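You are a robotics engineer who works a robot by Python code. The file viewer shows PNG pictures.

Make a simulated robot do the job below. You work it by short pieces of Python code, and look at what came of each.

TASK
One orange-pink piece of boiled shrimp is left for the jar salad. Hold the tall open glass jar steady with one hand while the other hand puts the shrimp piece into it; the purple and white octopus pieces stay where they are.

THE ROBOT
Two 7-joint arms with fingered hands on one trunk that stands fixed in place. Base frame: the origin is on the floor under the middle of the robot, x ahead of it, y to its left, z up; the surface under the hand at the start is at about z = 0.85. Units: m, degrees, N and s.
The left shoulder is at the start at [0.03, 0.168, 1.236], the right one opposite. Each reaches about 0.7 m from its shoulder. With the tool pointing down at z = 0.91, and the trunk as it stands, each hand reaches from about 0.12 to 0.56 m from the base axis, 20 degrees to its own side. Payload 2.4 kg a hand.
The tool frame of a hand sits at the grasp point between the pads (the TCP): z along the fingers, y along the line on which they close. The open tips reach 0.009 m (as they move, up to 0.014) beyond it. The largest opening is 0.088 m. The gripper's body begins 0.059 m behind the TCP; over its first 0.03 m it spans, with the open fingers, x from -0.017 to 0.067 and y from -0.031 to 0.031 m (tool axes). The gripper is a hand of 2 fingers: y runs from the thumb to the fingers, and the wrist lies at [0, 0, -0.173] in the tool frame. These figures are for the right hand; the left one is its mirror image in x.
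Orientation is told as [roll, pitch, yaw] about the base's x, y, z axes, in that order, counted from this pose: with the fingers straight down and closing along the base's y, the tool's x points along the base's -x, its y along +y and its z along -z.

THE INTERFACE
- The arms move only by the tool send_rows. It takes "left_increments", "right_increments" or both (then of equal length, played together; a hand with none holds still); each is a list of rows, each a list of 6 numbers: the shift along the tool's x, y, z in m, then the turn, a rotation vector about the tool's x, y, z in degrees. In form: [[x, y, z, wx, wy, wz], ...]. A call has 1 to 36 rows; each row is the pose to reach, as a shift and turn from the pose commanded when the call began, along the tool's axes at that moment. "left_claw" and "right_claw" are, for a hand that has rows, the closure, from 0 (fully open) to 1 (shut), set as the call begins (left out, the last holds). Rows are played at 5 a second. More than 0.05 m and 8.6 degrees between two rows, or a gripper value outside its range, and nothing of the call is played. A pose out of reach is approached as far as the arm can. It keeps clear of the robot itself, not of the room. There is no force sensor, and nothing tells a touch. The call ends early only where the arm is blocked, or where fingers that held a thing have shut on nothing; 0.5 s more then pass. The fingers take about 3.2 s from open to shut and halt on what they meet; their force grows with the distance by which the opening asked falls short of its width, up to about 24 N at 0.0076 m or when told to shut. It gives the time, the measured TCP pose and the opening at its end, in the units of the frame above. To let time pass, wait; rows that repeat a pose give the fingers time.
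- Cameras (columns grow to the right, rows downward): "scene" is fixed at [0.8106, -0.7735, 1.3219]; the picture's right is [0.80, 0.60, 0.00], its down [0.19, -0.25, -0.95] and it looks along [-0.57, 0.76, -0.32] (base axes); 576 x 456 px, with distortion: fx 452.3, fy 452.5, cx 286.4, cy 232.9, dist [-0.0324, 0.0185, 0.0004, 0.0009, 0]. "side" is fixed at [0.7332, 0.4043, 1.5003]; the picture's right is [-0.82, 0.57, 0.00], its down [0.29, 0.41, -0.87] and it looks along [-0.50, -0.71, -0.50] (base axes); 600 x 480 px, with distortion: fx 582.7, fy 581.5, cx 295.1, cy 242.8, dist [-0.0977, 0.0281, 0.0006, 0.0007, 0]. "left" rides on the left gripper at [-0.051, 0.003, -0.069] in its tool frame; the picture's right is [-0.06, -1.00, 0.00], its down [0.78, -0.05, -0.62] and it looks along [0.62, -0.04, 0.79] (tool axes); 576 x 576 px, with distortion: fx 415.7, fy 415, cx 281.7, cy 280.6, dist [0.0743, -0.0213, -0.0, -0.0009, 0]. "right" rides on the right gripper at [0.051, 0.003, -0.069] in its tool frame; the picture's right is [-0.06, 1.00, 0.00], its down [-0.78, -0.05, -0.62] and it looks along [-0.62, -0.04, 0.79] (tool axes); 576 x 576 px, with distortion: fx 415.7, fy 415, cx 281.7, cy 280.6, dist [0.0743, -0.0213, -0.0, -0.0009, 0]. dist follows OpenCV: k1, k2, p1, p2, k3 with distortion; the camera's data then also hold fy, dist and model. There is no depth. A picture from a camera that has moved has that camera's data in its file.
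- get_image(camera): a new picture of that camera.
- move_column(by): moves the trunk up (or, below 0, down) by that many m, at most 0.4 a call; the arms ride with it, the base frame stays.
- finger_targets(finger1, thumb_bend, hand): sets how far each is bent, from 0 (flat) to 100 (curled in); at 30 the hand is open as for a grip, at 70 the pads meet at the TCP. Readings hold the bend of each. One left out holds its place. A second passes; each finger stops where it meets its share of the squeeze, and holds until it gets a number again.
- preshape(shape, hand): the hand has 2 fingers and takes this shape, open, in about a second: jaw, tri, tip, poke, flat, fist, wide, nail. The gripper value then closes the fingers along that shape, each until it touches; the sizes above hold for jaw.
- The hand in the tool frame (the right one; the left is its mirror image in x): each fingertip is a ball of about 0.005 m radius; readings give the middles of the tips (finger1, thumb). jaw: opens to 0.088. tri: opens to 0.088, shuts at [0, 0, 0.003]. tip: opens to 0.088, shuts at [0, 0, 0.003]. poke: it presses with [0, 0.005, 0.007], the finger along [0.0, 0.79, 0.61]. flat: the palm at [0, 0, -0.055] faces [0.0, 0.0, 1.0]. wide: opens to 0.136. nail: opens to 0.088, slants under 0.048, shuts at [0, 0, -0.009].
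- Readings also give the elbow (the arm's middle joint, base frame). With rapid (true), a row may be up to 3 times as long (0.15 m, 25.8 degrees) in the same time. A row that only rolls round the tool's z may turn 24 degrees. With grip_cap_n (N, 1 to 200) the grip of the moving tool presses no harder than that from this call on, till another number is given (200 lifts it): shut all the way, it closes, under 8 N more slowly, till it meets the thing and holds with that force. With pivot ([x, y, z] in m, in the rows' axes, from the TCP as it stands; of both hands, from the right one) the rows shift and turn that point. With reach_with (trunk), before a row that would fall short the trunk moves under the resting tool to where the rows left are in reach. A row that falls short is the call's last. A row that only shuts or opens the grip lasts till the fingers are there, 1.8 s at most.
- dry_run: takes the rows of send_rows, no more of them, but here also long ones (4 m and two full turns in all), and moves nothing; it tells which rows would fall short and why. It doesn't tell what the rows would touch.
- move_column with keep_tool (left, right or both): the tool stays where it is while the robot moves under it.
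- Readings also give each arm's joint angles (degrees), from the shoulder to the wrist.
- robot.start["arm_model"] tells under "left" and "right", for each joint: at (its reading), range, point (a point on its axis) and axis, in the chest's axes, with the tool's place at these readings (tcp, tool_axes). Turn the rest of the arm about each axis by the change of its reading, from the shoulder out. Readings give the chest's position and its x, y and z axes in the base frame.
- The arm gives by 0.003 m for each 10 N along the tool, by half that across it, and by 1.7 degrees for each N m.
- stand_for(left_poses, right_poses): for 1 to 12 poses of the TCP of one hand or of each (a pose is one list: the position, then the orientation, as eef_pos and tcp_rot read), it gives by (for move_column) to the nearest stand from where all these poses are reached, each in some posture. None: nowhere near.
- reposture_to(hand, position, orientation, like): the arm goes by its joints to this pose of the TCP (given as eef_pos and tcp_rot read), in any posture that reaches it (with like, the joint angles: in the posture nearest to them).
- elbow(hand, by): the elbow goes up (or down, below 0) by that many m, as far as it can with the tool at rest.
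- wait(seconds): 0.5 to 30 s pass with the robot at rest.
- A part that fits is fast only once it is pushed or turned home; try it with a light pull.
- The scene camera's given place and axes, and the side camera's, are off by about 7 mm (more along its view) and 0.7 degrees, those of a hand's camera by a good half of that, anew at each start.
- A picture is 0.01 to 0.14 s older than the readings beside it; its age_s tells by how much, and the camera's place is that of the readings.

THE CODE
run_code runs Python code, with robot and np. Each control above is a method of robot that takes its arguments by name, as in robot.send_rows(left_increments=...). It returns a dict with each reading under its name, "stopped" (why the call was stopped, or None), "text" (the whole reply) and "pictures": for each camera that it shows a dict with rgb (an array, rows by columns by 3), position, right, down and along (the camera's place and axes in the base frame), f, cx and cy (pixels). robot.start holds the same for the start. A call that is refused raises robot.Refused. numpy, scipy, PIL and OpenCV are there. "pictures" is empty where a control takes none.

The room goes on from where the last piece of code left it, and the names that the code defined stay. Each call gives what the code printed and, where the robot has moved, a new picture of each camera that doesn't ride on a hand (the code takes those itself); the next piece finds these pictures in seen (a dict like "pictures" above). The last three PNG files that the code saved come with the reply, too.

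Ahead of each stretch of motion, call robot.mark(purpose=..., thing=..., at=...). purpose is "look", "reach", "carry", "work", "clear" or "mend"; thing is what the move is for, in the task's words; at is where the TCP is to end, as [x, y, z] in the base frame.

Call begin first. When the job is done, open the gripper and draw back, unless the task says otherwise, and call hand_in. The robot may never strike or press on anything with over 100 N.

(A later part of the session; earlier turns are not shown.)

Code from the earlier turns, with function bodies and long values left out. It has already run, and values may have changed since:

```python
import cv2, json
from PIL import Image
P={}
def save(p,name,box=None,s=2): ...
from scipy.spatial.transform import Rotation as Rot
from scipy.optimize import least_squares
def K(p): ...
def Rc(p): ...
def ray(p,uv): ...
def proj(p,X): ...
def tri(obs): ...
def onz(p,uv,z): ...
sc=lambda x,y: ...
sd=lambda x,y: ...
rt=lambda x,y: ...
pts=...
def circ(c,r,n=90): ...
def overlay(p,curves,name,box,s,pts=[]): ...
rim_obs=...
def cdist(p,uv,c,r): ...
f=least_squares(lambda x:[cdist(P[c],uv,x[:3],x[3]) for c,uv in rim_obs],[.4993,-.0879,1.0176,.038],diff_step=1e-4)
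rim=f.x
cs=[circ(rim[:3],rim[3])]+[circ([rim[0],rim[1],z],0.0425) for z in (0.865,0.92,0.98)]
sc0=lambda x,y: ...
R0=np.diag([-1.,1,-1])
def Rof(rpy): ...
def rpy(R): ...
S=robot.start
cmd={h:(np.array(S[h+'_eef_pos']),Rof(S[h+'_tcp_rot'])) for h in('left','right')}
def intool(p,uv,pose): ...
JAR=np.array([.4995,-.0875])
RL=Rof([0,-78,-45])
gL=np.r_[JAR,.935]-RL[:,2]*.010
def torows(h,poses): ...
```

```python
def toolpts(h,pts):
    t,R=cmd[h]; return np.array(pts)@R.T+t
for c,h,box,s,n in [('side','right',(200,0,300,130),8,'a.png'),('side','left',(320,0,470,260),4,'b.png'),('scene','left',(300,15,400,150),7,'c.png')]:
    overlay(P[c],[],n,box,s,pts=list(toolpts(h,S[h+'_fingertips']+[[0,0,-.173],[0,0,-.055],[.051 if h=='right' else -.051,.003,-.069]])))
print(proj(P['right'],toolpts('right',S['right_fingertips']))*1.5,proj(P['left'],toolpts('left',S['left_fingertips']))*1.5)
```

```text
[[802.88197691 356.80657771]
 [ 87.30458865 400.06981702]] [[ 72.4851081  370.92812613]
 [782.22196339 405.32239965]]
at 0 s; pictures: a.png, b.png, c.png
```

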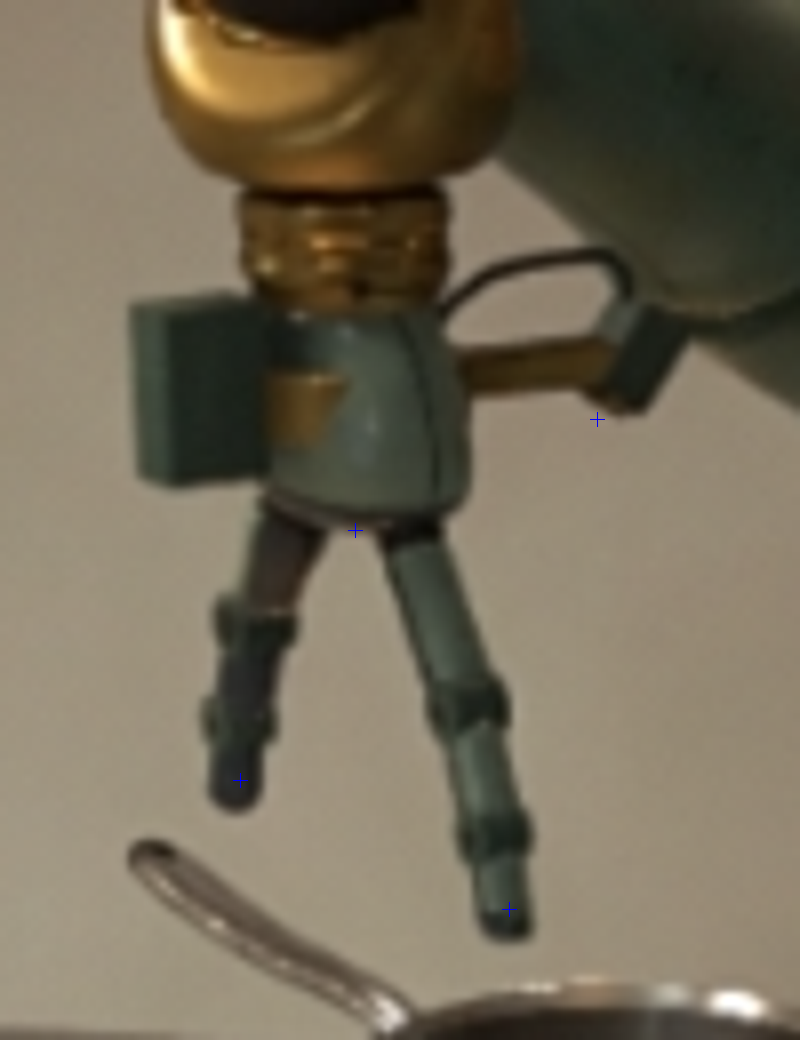

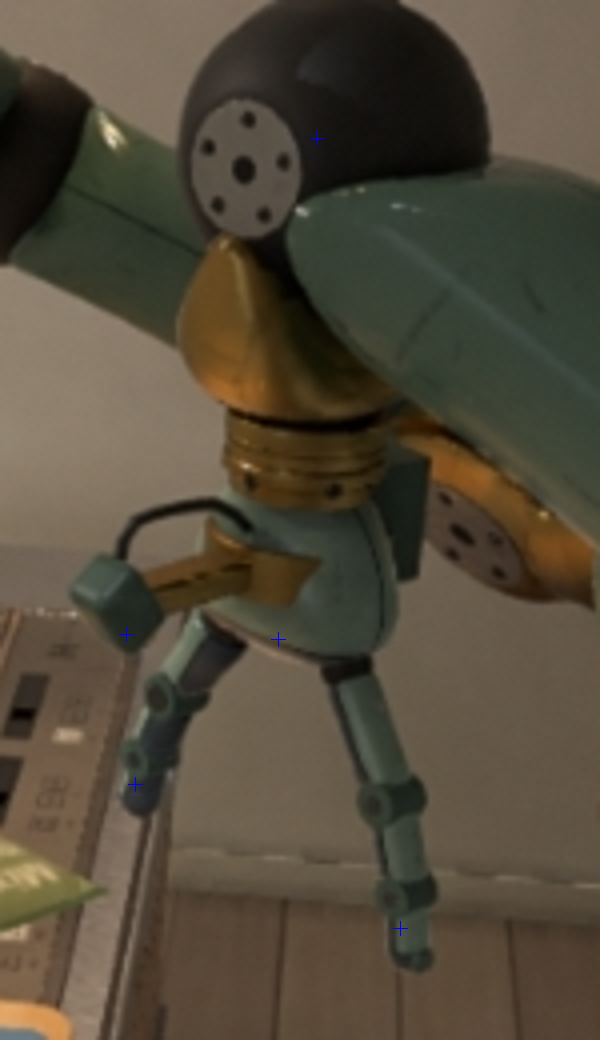

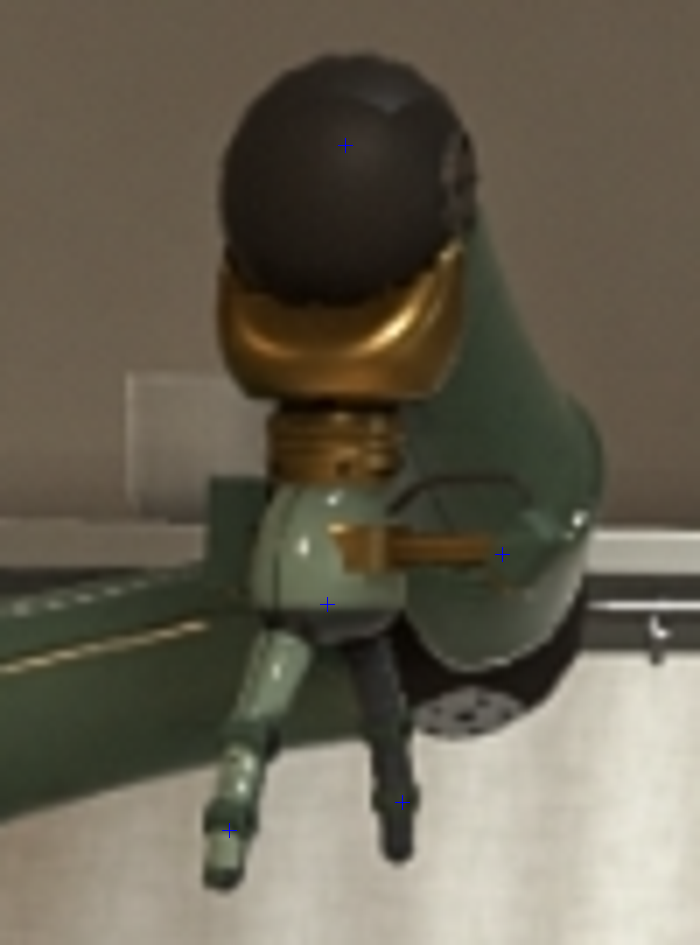

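```python
def adj(p,x):
    q=dict(p);R=Rot.from_rotvec(x[3:6]).as_matrix()@Rc(p)
    q['position']=np.array(p['position'])+Rc(p).T@x[:3];q['right'],q['down'],q['along']=R;return q
Lt=toolpts('left',S['left_fingertips']+[[0,0,-.173]]);Rt=toolpts('right',S['right_fingertips'])
known=[('side',Lt[0],(422.3,237.8)),('side',Lt[1],(354.6,198.8)),('side',Lt[2],(403,37.5)),
('side',Rt[0],(200+505/8-.5,914/8-.5)),('side',Rt[1],(200+235/8-.5,787/8-.5)),
('scene',Lt[0],(356.2,135.0)),('scene',Lt[1],(331.2,138.9)),('scene',Lt[2],(349.2,40.2)),
('scene',Rt[0],(208.8,141.3)),('scene',Rt[1],(155.2,147.8))]
# free points: list of (camera name, picture, uv, sigma)
free={k:[(c,P[c],uv,1.0) for c,uv in zip(['scene','side','right'],v) if uv] for k,v in pts.items()}
free['blue']=[('scene',P['scene'],sc(352,745),1),('side',P['side'],sd(368,330),1),('right',P['right'],rt(408,198),1)]
free['slot']=[('scene',P['scene'],sc(212,682),1),('side',P['side'],sd(537,253),1),('right',P['right'],(478/1.5-.5,143/1.5-.5),1)]
free['lid']=[('scene',P['scene'],sc0(755,677),1),('side',P['side'],(63,455),1.5)]
free['slot2']=[('scene',P['scene'],sc(187,497),1),('side',P['side'],sd(940,287),1),('left',P['left'],(817/1.5-.5,160/1.5-.5),1)]
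free['blue2']=[('scene',P['scene'],sc(268,434),1),('side',P['side'],sd(1080,388),1),('left',P['left'],(724/1.5-.5,170/1.5-.5),1)]
cams=['scene','side','left','right']
def bundle():
    names=list(free)
    X0=np.concatenate([tri([(p,uv) for c,p,uv,s in free[k]])[0] for k in names])
    sig={c:(np.r_[.005,.005,.008,[np.radians(.5)]*3] if c in('scene','side') else np.r_[.0025,.0025,.004,[np.radians(.3)]*3]) for c in cams}
    def res(x):
        C={c:x[6*i:6*i+6] for i,c in enumerate(cams)};r=[C[c]/sig[c] for c in cams]
        for o in known:
            c,X,uv=o[:3];p=o[3] if len(o)>3 else P[c];s=o[4] if len(o)>4 else .9
            r.append((proj(adj(p,C[c]),X)[0]-uv)/s)
        for i,k in enumerate(names):
            for c,p,uv,s in free[k]: r.append((proj(adj(p,C[c]),x[24+3*i:27+3*i])[0]-uv)/s)
        return np.concatenate(r)
    f=least_squares(res,np.r_[np.zeros(24),X0],x_scale=.01)
    sd_=np.sqrt(np.diag(np.linalg.inv(f.jac.T@f.jac)))
    C={c:f.x[6*i:6*i+6] for i,c in enumerate(cams)}
    for c in cams: print(c,(C[c][:3]*1000).round(1),np.degrees(C[c][3:]).round(2))
    X={k:f.x[24+3*i:27+3*i] for i,k in enumerate(names)}
    for i,k in enumerate(names): print(k,X[k].round(4),sd_[24+3*i:27+3*i].round(4))
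    print('rms',np.sqrt(np.mean(f.fun[24:]**2)),'max',np.abs(f.fun[24:]).max())
    return C,X
C,X=bundle()
```

```text
scene [-1.2 -2.1  5.8] [-0.55 -0.22  0.24]
side [-3.8 -8.   6.2] [ 0.32 -0.24  0.07]
left [-1.2  3.   4.8] [ 0.39  0.24 -0.13]
right [ 1.7  1.9 -1. ] [ 0.21 -0.3   0.07]
shrimp [ 0.4226 -0.3742  0.8739] [0.0017 0.0017 0.002 ]
shrimptip [ 0.4148 -0.3535  0.8715] [0.0017 0.0017 0.002 ]
octA [ 0.4132 -0.3031  0.8773] [0.0017 0.0016 0.002 ]
octB [ 0.4348 -0.2696  0.8769] [0.0017 0.0017 0.002 ]
octC [ 0.4337 -0.2277  0.8748] [0.0017 0.0017 0.0019]
octD [ 0.4777 -0.298   0.8749] [0.0017 0.0017 0.002 ]
octE [ 0.4753 -0.2518  0.8753] [0.0018 0.0018 0.0024]
octF [ 0.4696 -0.2069  0.8744] [0.0017 0.0017 0.0019]
rim [ 0.4993 -0.0853  1.0275] [0.0016 0.002  0.0017]
blue [ 0.4286 -0.3009  0.8718] [0.0017 0.0017 0.002 ]
slot [ 0.3733 -0.3043  0.8725] [0.0017 0.0016 0.002 ]
lid [ 0.6959 -0.1128  0.9669] [0.0019 0.0027 0.0021]
slot2 [ 0.2903 -0.2262  0.8736] [0.0019 0.0018 0.0022]
blue2 [ 0.282  -0.1707  0.8723] [0.0019 0.0018 0.0023]
rms 0.46502260121715533 max 1.1663359392741768
at 0 s; pictures: none, as the robot has not moved
```

```python
from scipy.special import comb
def bez(ctrl,u):
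    n=len(ctrl)-1; return sum(comb(n,i)*(1-u)**(n-i)*u**i*np.array(c,float) for i,c in enumerate(ctrl))
def path(h,ctrl,R1=None,n=None,rot=(0,1),v=.036,w=7.0,start=None):
    t,R=start or cmd[h]; R1=R if R1 is None else R1
    ctrl=[t]+list(ctrl); U=np.linspace(0,1,400); B=np.array([bez(ctrl,u) for u in U])
    L=np.r_[0,np.cumsum(np.linalg.norm(np.diff(B,axis=0),axis=1))]+np.arange(400)*1e-9
    rv=Rot.from_matrix(R.T@R1).as_rotvec()
    def mk(n):
        out=[]
        for k in range(1,n+1):
            a=k/n; s=.3*a+.7*(3*a*a-2*a**3)
            p=np.array([np.interp(s*L[-1],L,B[:,i]) for i in range(3)])
            q=np.clip((s-rot[0])/(rot[1]-rot[0]),0,1)
            out.append((p,R@Rot.from_rotvec(rv*q).as_matrix()))
        return out
    if n: return mk(n)
    for n in range(2,37):
        o=mk(n);pp=[(t,R)]+o
        if all(np.linalg.norm(a[0]-b[0])<v and np.degrees(Rot.from_matrix(a[1].T@b[1]).magnitude())<w for a,b in zip(pp,pp[1:])): return o
    raise Exception('too long')
JAR=np.array([.4995,-.0850])
RL=Rof([0,-78,-45]); gL=np.r_[JAR,.942]-RL[:,2]*.010
preL=gL-.095*RL[:,2]
pl=path('left',[preL-.07*RL[:,2]+[0,0,.04],preL],RL,rot=(0,.92))
print(len(pl),preL)
print(robot.dry_run(left_increments=torows('left',pl+[(gL,RL),(gL+.02*RL[:,2],RL)]))['text'])
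for yaw in (111,-69):
    Q=Rof([0,0,yaw])
    print(yaw,robot.dry_run(right_increments=torows('right',[(np.array(p),Q) for p in [[.4226,-.375,.96],[.4226,-.375,.875],[.43,-.36,1.05],[.4995,-.085,1.08],[.4995,-.085,.99]]]))['text'])
def fk(h,q):
    m=S['arm_model'][h];T=np.eye(4);pts_=[]
    for i in range(7):
        a=np.array(m['axis'][i]);p=np.array(m['point'][i]);R=Rot.from_rotvec(a/np.linalg.norm(a)*np.radians(q[i]-m['at'][i])).as_matrix()
        M=np.eye(4);M[:3,:3]=R;M[:3,3]=p-R@p;T=T@M;pts_.append(T[:3,:3]@p+T[:3,3])
    Cx=np.array(S['chest axes']).T;c=np.array(S['chest position'])
    return Cx@(T[:3,:3]@m['tcp']+T[:3,3])+c,Cx@T[:3,:3]@np.array(m['tool_axes']).T,Cx@pts_[3]+c
def ik(h,p,R,q0):
    m=S['arm_model'][h];rg=np.array(m['range']);q0=np.clip(q0,rg[:,0]+.1,rg[:,1]-.1)
    def r(q):
        a,b,_=fk(h,q);return np.r_[(a-p)*1000,Rot.from_matrix(b.T@R).as_rotvec(degrees=True)*3,(q-q0)*.03]
    f=least_squares(r,q0,bounds=(rg[:,0],rg[:,1]));return f.x,np.abs(f.fun[:6]).max()
q=np.array(S['left_joint angles'])
for p,R in pl+[(gL,RL)]: q,e=ik('left',p,R,q)
print('left',q.round(),e,fk('left',q)[2].round(3))
for yaw in (111,-69):
    Q=Rof([0,0,yaw]);q=np.array(S['right_joint angles']);st=cmd['right']
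    for tgt in [[.4226,-.375,.875],[.43,-.36,1.05],[.4995,-.085,1.08],[.4995,-.085,.99]]:
        o=path('right',[tgt],Q,start=st);st=o[-1]
        for p,R in o:q,e=ik('right',p,R,q)
        print(yaw,q.round(),round(e,2),fk('right',q)[2].round(3))
```

```text
19 [ 0.42687625 -0.01237625  0.96383073]
every row is in reach
left fingertips at the last pose, as now bent (base frame): [[0.542, -0.058, 0.94], [0.472, -0.128, 0.94]]
111 every row is in reach
right fingertips at the last pose, as now bent (base frame): [[0.455, -0.103, 0.987], [0.547, -0.068, 0.989]]
-69 right hand would fall short: row 4, 5 (row 4: joint 3, 7 at its end (1 is at the shoulder); short by 0.249 m and 0.0 degrees; another posture of the arm reaches the last pose; with reach_with the robot looks for a place from which the rows are in reach)
right fingertips at the last pose, as now bent (base frame): [[0.547, -0.068, 0.988], [0.455, -0.103, 0.988]]
left [  37.   15.  -58.   75. -162.    8.  -71.] 0.013823375715982245 [0.194 0.213 1.023]
111 [  83.   51. -122.   58.  -73.   54.  -17.] 0.0 [ 0.215 -0.363  1.189]
111 [ 110.   59. -121.   76.  -77.   78.   -8.] 0.0 [ 0.185 -0.39   1.271]
111 [ 106.   17. -113.   61.  -69.   80.   18.] 0.0 [ 0.292 -0.222  1.287]
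111 [  96.   15. -116.   58.  -73.   71.   18.] 0.0 [ 0.298 -0.215  1.239]
-69 [  85.   50. -126.   58.  -69.   52.  162.] 0.0 [ 0.219 -0.361  1.194]
-69 [ 114.   58. -127.   76.  -74.   75.  171.] 0.0 [ 0.187 -0.387  1.279]
-69 [ 112.    4. -147.   45.  -29.   76.  172.] 19.54 [ 0.293 -0.171  1.307]
-69 [  99.    2. -147.   39.  -32.   69.  172.] 15.5 [ 0.302 -0.163  1.246]
at 0 s; pictures: scene, side
```

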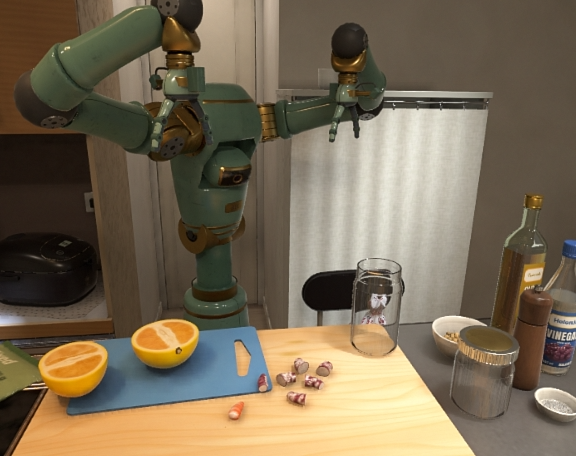

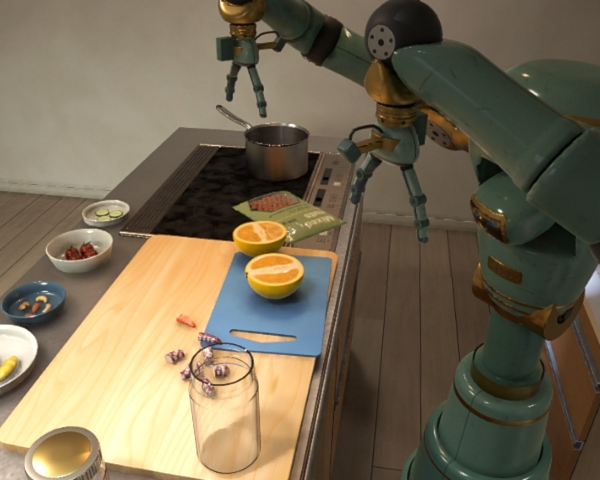

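```python
for pit,yw in [(-80,-55),(-80,-62),(-76,-60),(-72,-58)]:
    RL=Rof([0,pit,yw]); gL=np.r_[JAR,.940]-RL[:,2]*.010; preL=gL-.085*RL[:,2]
    pl=path('left',[preL-.06*RL[:,2]+[0,0,.04],preL],RL,rot=(0,.92))
    q=np.array(S['left_joint angles'])
    for p,R in pl: q,e=ik('left',p,R,q)
    q2,e=ik('left',gL,RL,q)
    print(pit,yw,len(pl),q.round(),q2.round(),e,fk('left',q2)[2].round(3))
    print(robot.dry_run(left_increments=torows('left',pl+[(gL,RL),(gL+.02*RL[:,2],RL)]))['text'][:60])
```

```text
-80 -55 20 [  42.   37.  -72.   91. -164.   -4.  -56.] [  49.   19.  -77.   68. -164.   -8.  -54.] 0.012692733777242005 [0.229 0.228 1.06 ]
every row is in reach
left fingertips at the last pose, as n
-80 -62 21 [  61.   37.  -97.   83. -140.  -19.  -67.] [  63.   18. -100.   61. -140.  -22.  -62.] 0.014210101290287195 [0.259 0.224 1.1  ]
every row is in reach
left fingertips at the last pose, as n
-76 -60 20 [  60.   39.  -94.   89. -138.  -10.  -69.] [  63.   19.  -98.   66. -138.  -14.  -64.] 0.016647712444515343 [0.259 0.23  1.103]
every row is in reach
left fingertips at the last pose, as n
-72 -58 19 [  59.   39.  -89.   93. -138.    0.  -69.] [  63.   20.  -95.   70. -137.   -6.  -66.] 0.020631572009733833 [0.259 0.234 1.104]
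every row is in reach
left fingertips at the last pose, as n
at 0 s; pictures: scene, side
```

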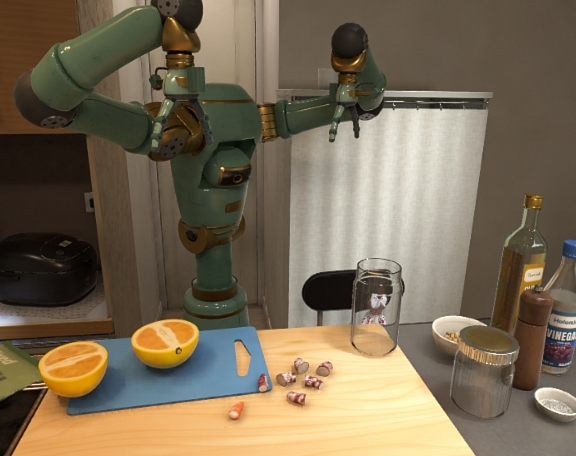

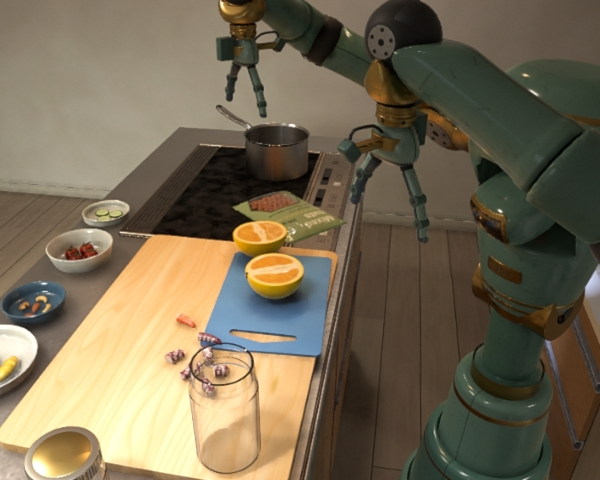

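```python
for pit,yw in [(-75,-35),(-75,-28),(-70,-35),(-70,-28)]:
    RL=Rof([0,pit,yw]); gL=np.r_[JAR,.940]-RL[:,2]*.010; preL=gL-.085*RL[:,2]
    pl=path('left',[preL-.05*RL[:,2]+[0,0,.04],preL],RL,rot=(0,.92))
    q=np.array(S['left_joint angles'])
    for p,R in pl: q,e=ik('left',p,R,q)
    q2,e=ik('left',gL,RL,q)
    print(pit,yw,len(pl),q.round(),q2.round(),e,fk('left',q2)[2].round(3))
    print(robot.dry_run(left_increments=torows('left',pl+[(gL,RL),(gL+.02*RL[:,2],RL)]))['text'][:160])
```

```text
-75 -35 18 [   1.   -5.  -17.  106. -153.   36. -122.] [  17.  -11.  -19.   80. -152.   26. -125.] 0.011276910672708418 [0.12  0.107 0.986]
left hand would fall short: row 12, 13, 14, 15, 16, 17, 18, 19, 20 (row 12: joint 5 at its end (1 is at the shoulder); short by 0.01 m and 3.0 degrees; another 
-75 -28 17 [ 104.  -11. -147.  108. -164.   76.   54.] [  95.  -13. -147.   80. -164.   56.   47.] 34.956449815166096 [0.291 0.091 1.227]
left hand would fall short: row 11, 12, 13, 14, 15, 16, 17, 18, 19 (row 11: joint 5 at its end (1 is at the shoulder); short by 0.004 m and 1.0 degrees; another
-70 -35 17 [   3.   -7.  -17.  108. -160.   45. -117.] [  17.  -13.  -17.   81. -159.   33. -120.] 0.011114000417644654 [0.123 0.099 0.989]
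left hand would fall short: row 12, 13, 14, 15, 16, 17, 18, 19 (row 12: joint 5 at its end (1 is at the shoulder); short by 0.009 m and 3.0 degrees; another pos
-70 -28 16 [ 107.   -9. -147.  109. -164.   69.   53.] [  97.  -12. -147.   81. -164.   51.   45.] 27.684817459467876 [0.293 0.098 1.233]
left hand would fall short: row 11, 12, 13, 14, 15, 16, 17, 18 (row 11: joint 5 at its end (1 is at the shoulder); short by 0.006 m and 2.0 degrees; another pos
at 0 s; pictures: scene, side
```

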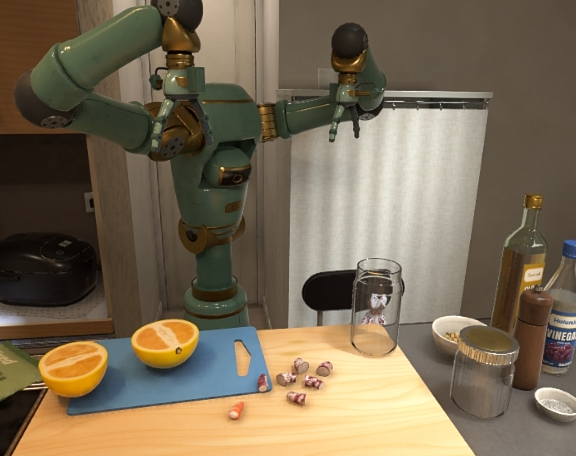

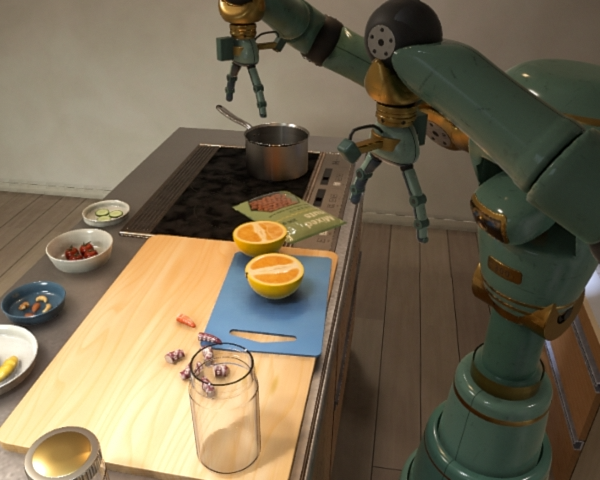

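```python
last=None
def show(r,hs=('left','right')):
    print('t',r['t'],'stopped',r['stopped'])
    for h in hs: print(h,r[h+'_eef_pos'],r[h+'_tcp_rot'],'w',r[h+'_width'],r[h+'_bend'],r[h+'_fingertips'],r[h+'_joint angles'])
def go(h,poses,claw=None,**kw):
    global last
    a={h+'_increments':torows(h,poses)}
    if claw is not None:a[h+'_claw']=claw
    r=robot.send_rows(**a,**kw);last=r
    cmd[h]=poses[-1]
    show(r,(h,));print('aim',cmd[h][0].round(4),rpy(cmd[h][1]).round(1))
    if r['stopped'] or np.linalg.norm(cmd[h][0]-r[h+'_eef_pos'])>.004: print(r['text'])
    return r
RL=Rof([0,-80,-62]); gL=np.r_[JAR,.940]-RL[:,2]*.010; preL=gL-.085*RL[:,2]
pl=path('left',[preL-.06*RL[:,2]+[0,0,.04],preL],RL,rot=(0,.92))
robot.mark(purpose='reach',thing='tall open glass jar',at=[float(v) for v in gL])
r=robot.preshape(shape='wide',hand='left');show(r,('left',))
r=go('left',pl)
P1={c:robot.get_image(camera=c)['pictures'][c] for c in ('left','scene','side')};r1=r
cs=[circ([*JAR,1.0275],.0375)]+[circ([*JAR,z],0.0435) for z in (0.872,0.94,0.99)]
overlay(adj(P1['left'],C['left']),cs,'left.png',(0,0,576,576),2)
```

```text
t 0.9 stopped None
left [0.3577, 0.0265, 1.2347] [0.1, 0.1, 0.0] w 0.1357 [0.0, 0.0] [[0.0004, 0.0722, -0.0127], [0.0004, -0.0716, -0.0128]] [103.4, 21.2, -67.3, 94.9, -76.2, 115.3, -11.1]
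t 6.1 stopped None
left [0.4546, -0.0004, 0.9576] [-0.4, -79.8, -61.8] w 0.1357 [0.0, 0.0] [[-0.0002, 0.073, -0.0131], [-0.0007, -0.0732, -0.0143]] [63.8, 37.6, -101.5, 84.7, -131.5, -20.4, -73.3]
aim [ 0.4556 -0.0024  0.9565] [  0. -80. -62.]
at 6 s; pictures: scene, side, left.png
```

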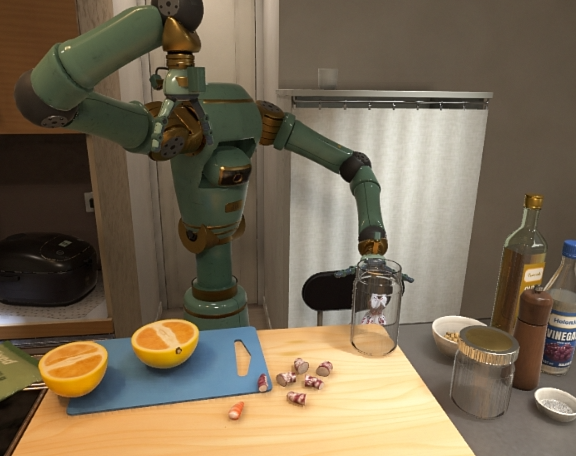

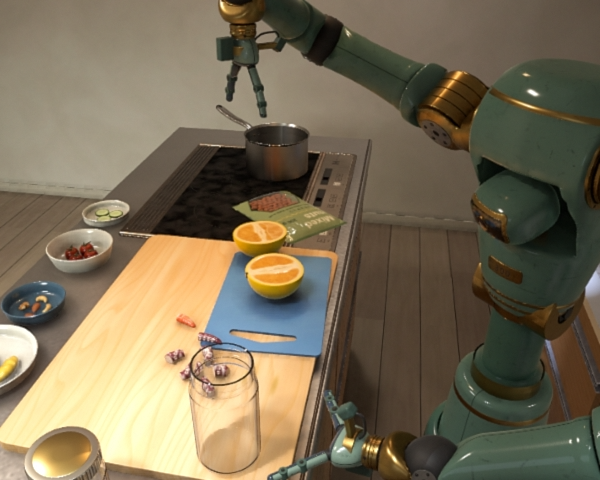

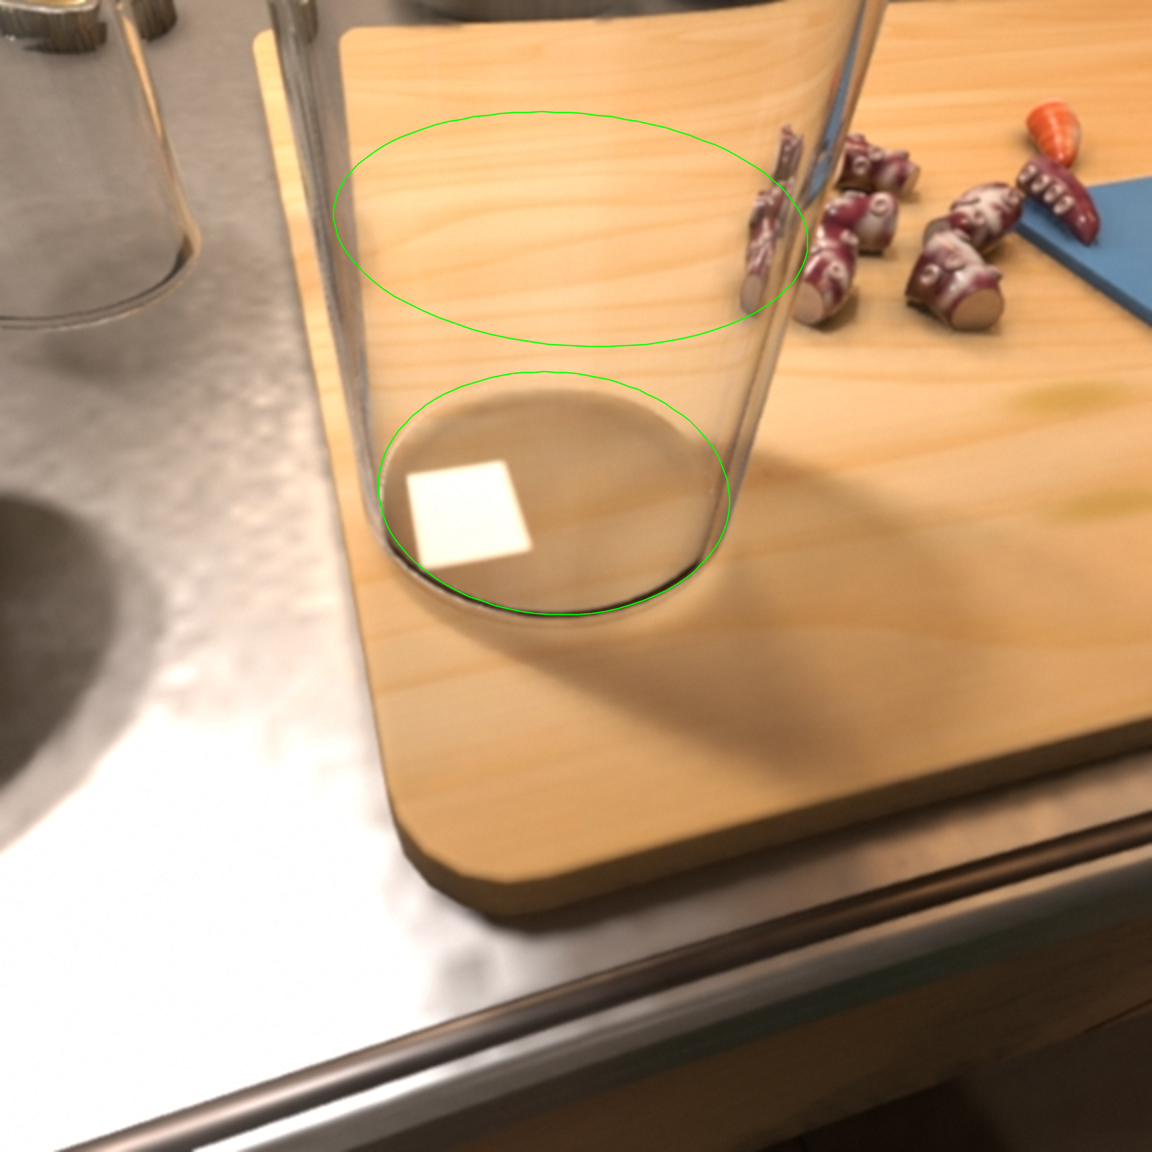

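```python
def meas(r,h): return np.array(r[h+'_eef_pos']),Rof(r[h+'_tcp_rot'])
rr=robot.get_image(camera='left');show(rr) if 'left_eef_pos' in rr else print(rr['text'])
t,R=meas(r1,'left');T1=np.array(r1['left_fingertips'])@R.T+t
print(P1['left']['position'],rr['pictures']['left']['position'],t+R@[-.051,.003,-.069])
overlay(adj(P1['side'],C['side']),[],'side.png',(170,330,400,480),6,pts=list(T1))
overlay(adj(P1['scene'],C['scene']),[],'scene.png',(320,230,430,370),8,pts=list(T1))
overlay(adj(P1['left'],C['left']),[],'left.png',(380,30,576,180),6,pts=[X[k] for k in X if k[:3] in('oct','shr') or k=='blue'])
```

```text
taken
[0.43   0.053  1.0204] [0.43   0.053  1.0204] [0.42985597 0.05311516 1.02000882]
at 6 s; pictures: side.png, scene.png, left.png
```

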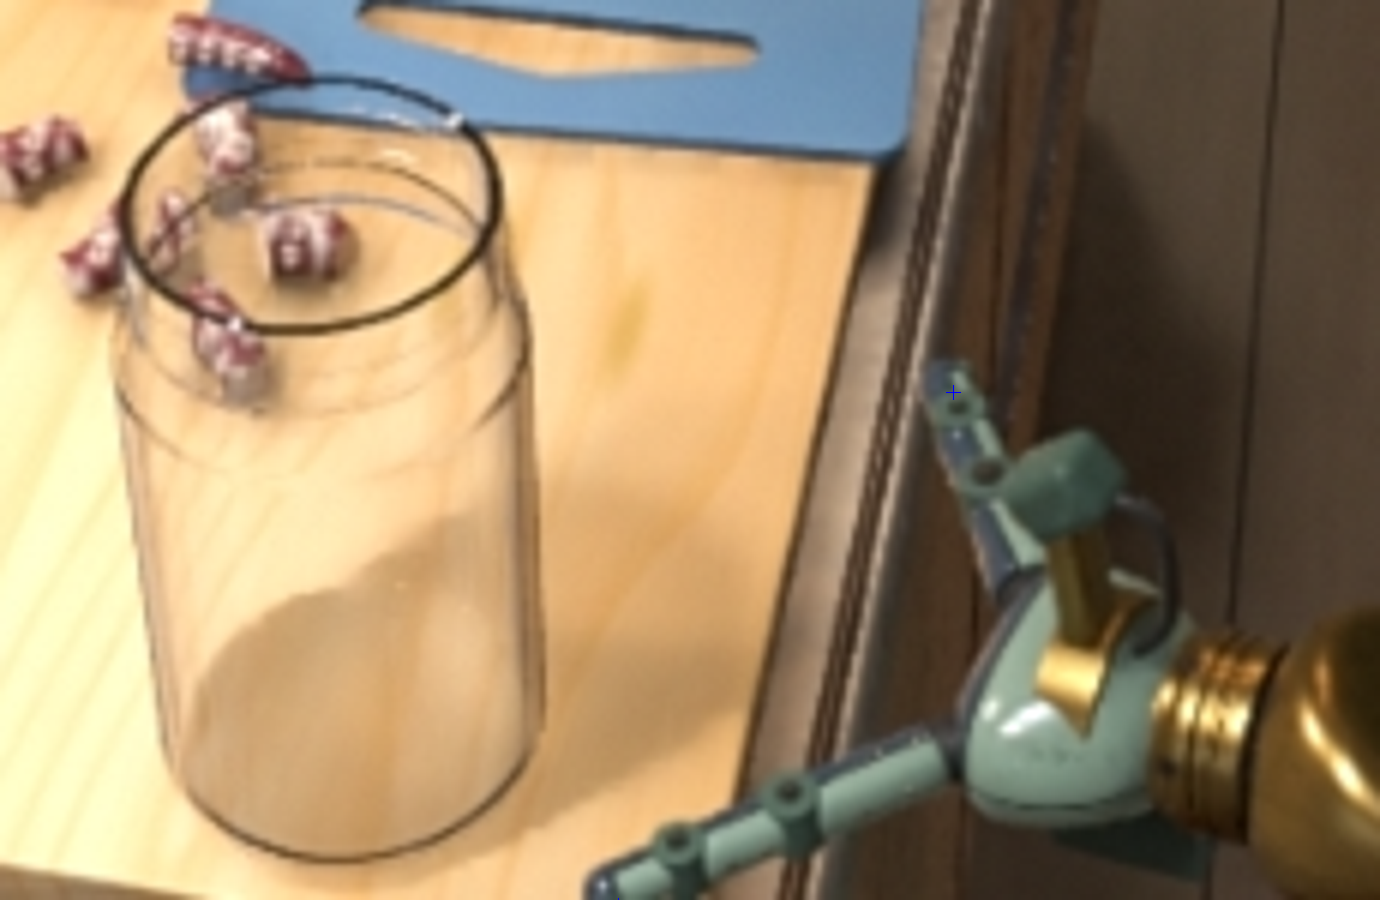

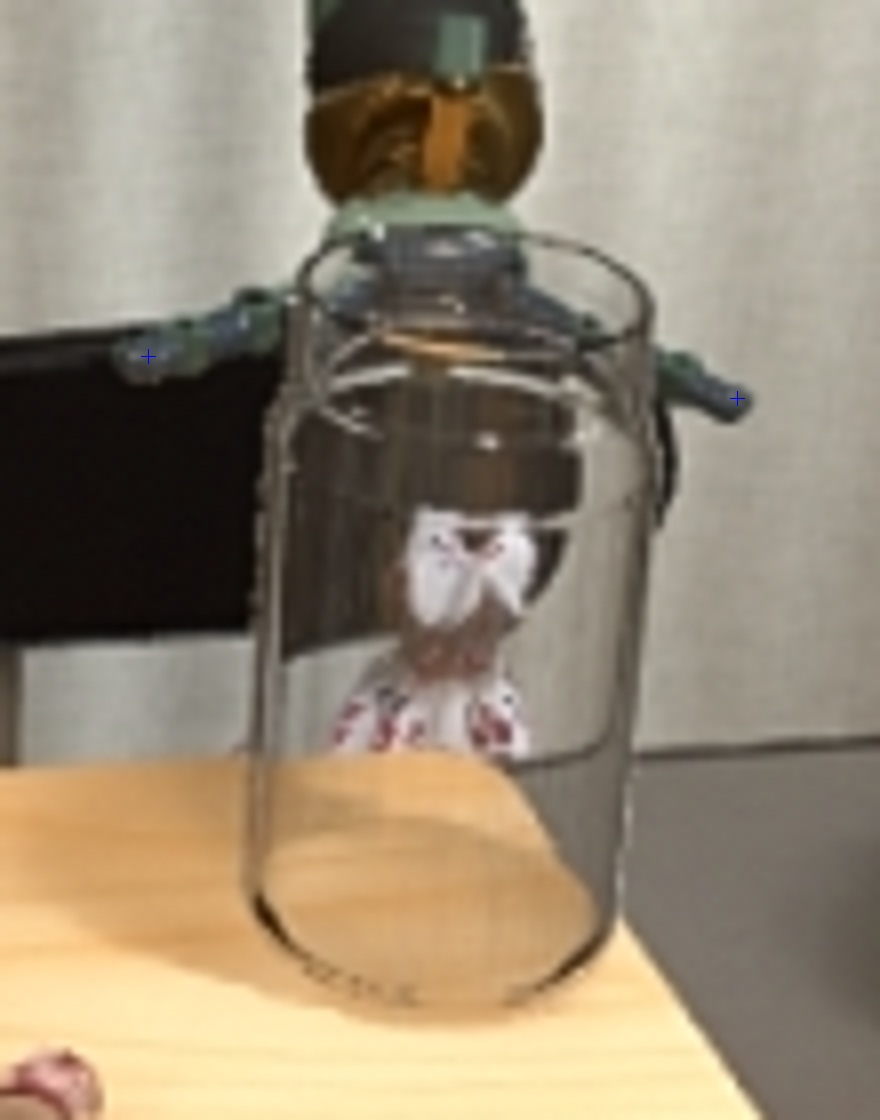

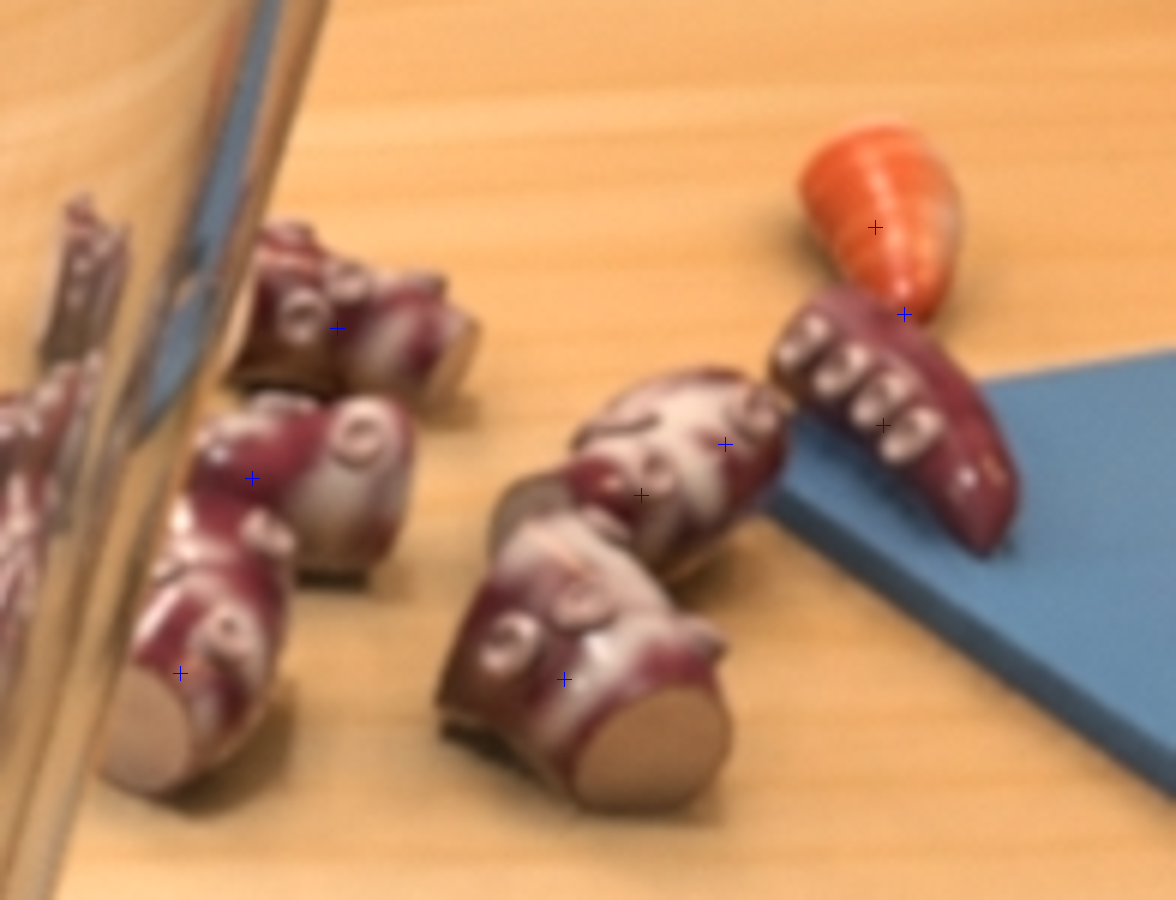

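```python
lf=lambda x,y:(380+x/6-.5,30+y/6-.5)
known+=[('side',T1[0],(170+608/6-.5,330+886/6-.5),P['side'],.7),('side',T1[1],(170+945/6-.5,330+381/6-.5),P['side'],.7),
('scene',T1[0],(320+731/8-.5,230+402/8-.5),P['scene'],.7),('scene',T1[1],(320+140/8-.5,230+360/8-.5),P['scene'],.7)]
for k,q in [('shrimp',(884,215)),('octA',(895,405)),('octC',(580,665)),('octD',(345,325)),('octF',(195,650))]:
    free[k].append(('left',P1['left'],lf(*q),2))
free['octAtip']=[('left',P1['left'],lf(990,535),1.5),('right',P['right'],rt(470,90),1),('side',P['side'],sd(487,312),1),('scene',P['scene'],sc(318,673),1)]
C,X=bundle()
def fitcyl(obs):
    def r(x):
        out=[]
        for c,p,uv in obs:
            o,d=ray(adj(p,C[c]),uv);d2=d[:2]/np.linalg.norm(d[:2]);e=x[:2]-o[:2]
            out.append(abs(e[0]*d2[1]-e[1]*d2[0])-x[2])
        return out
    f=least_squares(r,[*JAR,.044]);print(f.x.round(4),(f.fun*1000).round(1));return f.x
wall=[('left',P1['left'],(q[0]/2-.5,q[1]/2-.5)) for q in [(272,20),(318,270),(362,490),(884,20),(858,100),(748,470)]]+\
[('side',P['side'],(170+q[0]/6-.5,330+q[1]/6-.5)) for q in [(113,390),(135,560),(163,745),(532,340),(540,560),(546,700)]]+\
[('scene',P['scene'],(320+q[0]/8-.5,230+q[1]/8-.5)) for q in [(249,700),(241,860),(648,580),(629,830)]]
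cyl=fitcyl(wall)
f=least_squares(lambda x:[cdist(adj(P[c],C[c]),uv,x[:3],x[3]) for c,uv in rim_obs],[*X['rim'],.037],diff_step=3e-4);print('rim',f.x,np.round(f.fun,2))
for q in [(950,755),(792,812),(681,858),(608,886),(1022,585),(988,490),(958,420),(945,381)]:
    print(intool(adj(P['side'],C['side']),(170+q[0]/6-.5,330+q[1]/6-.5),meas(r1,'left')).round(4))
```

```text
scene [-1.6 -2.9  6. ] [-0.52 -0.3   0.36]
side [-5.  -5.7  2.5] [ 0.21 -0.36  0.32]
left [-2.1  4.8  6.6] [ 0.34  0.27 -0.03]
right [ 2.6  1.9 -1.4] [ 0.2  -0.39  0.02]
shrimp [ 0.4228 -0.3725  0.8734] [0.0011 0.0013 0.0013]
shrimptip [ 0.4148 -0.3517  0.8708] [0.0011 0.0013 0.0015]
octA [ 0.4134 -0.3013  0.8773] [0.001  0.0012 0.0012]
octB [ 0.4349 -0.2676  0.8763] [0.0011 0.0012 0.0015]
octC [ 0.4337 -0.2257  0.8748] [0.001  0.0012 0.0012]
octD [ 0.4778 -0.296   0.8741] [0.001  0.0013 0.0012]
octE [ 0.4755 -0.2498  0.8748] [0.0013 0.0015 0.002 ]
octF [ 0.4696 -0.205   0.8747] [0.001  0.0012 0.0012]
rim [ 0.4997 -0.0829  1.0271] [0.0012 0.0017 0.0015]
blue [ 0.4286 -0.299   0.8711] [0.0011 0.0013 0.0015]
slot [ 0.3732 -0.3024  0.8718] [0.0011 0.0012 0.0016]
lid [ 0.6964 -0.1092  0.9664] [0.0012 0.0022 0.0017]
slot2 [ 0.2888 -0.2245  0.873 ] [0.0013 0.0014 0.0018]
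blue2 [ 0.2805 -0.169   0.8718] [0.0013 0.0013 0.0019]
octAtip [ 0.3999 -0.2826  0.8748] [0.0009 0.0012 0.0011]
rms 0.5122401879946012 max 1.8494325153074618
[ 0.4998 -0.0818  0.0439] [ 2.   2.3  1.5  0.5  0.4  1.1  0.  -0.  -0.9 -1.4 -1.4 -1.3  0.8  0.4
 -2.6 -1.5]
rim [ 0.49970126 -0.08289391  1.0283006   0.03717098] [0.74 0.47 0.07 0.07 0.5  0.39 0.04 0.54 0.47 0.08 0.38 0.17 0.33 0.35
 0.29 0.22 0.02 0.33 0.09 0.25 0.33 0.11]
[ 0.      0.0219 -0.0586]
[ 0.      0.0445 -0.0363]
[ 0.      0.0614 -0.0216]
[ 0.      0.072  -0.0118]
[ 0.     -0.0237 -0.0536]
[-0.     -0.0466 -0.036 ]
[ 0.     -0.0643 -0.0211]
[ 0.     -0.0748 -0.0133]
at 6 s; pictures: none, as the robot has not moved
```

```python
JAR=np.array([.5000,-.0820])
cmd['left']=(np.array(r1['left_eef_pos']),RL)
gL=np.r_[JAR,.940]-RL[:,2]*.009
robot.mark(purpose='reach',thing='tall open glass jar',at=[float(v) for v in gL])
r2=go('left',path('left',[gL],v=.02),claw=.12)
P2={c:robot.get_image(camera=c)['pictures'][c] for c in ('left','scene','side')}
t,R=meas(r2,'left');T2=np.array(r2['left_fingertips'])@R.T+t
cs=[circ([*JAR,z],0.0445) for z in (0.872,0.94)]
overlay(adj(P2['left'],C['left']),cs,'left.png',(0,0,576,576),2,pts=list(T2))
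overlay(adj(P2['side'],C['side']),cs,'side.png',(170,330,340,480),6,pts=list(T2))
overlay(adj(P2['scene'],C['scene']),cs,'scene.png',(320,230,430,370),8,pts=list(T2))
```

```text
t 8.0 stopped None
left [0.4972, -0.0747, 0.9436] [-0.4, -79.9, -61.6] w 0.1217 [10.0, 0.0] [[-0.0001, 0.0629, -0.0057], [0.0004, -0.0659, -0.0075]] [65.1, 17.9, -104.1, 62.2, -131.6, -23.1, -66.9]
aim [ 0.4958 -0.0742  0.9416] [ -0. -80. -62.]
at 8 s; pictures: scene, side, left.png, side.png, scene.png
```

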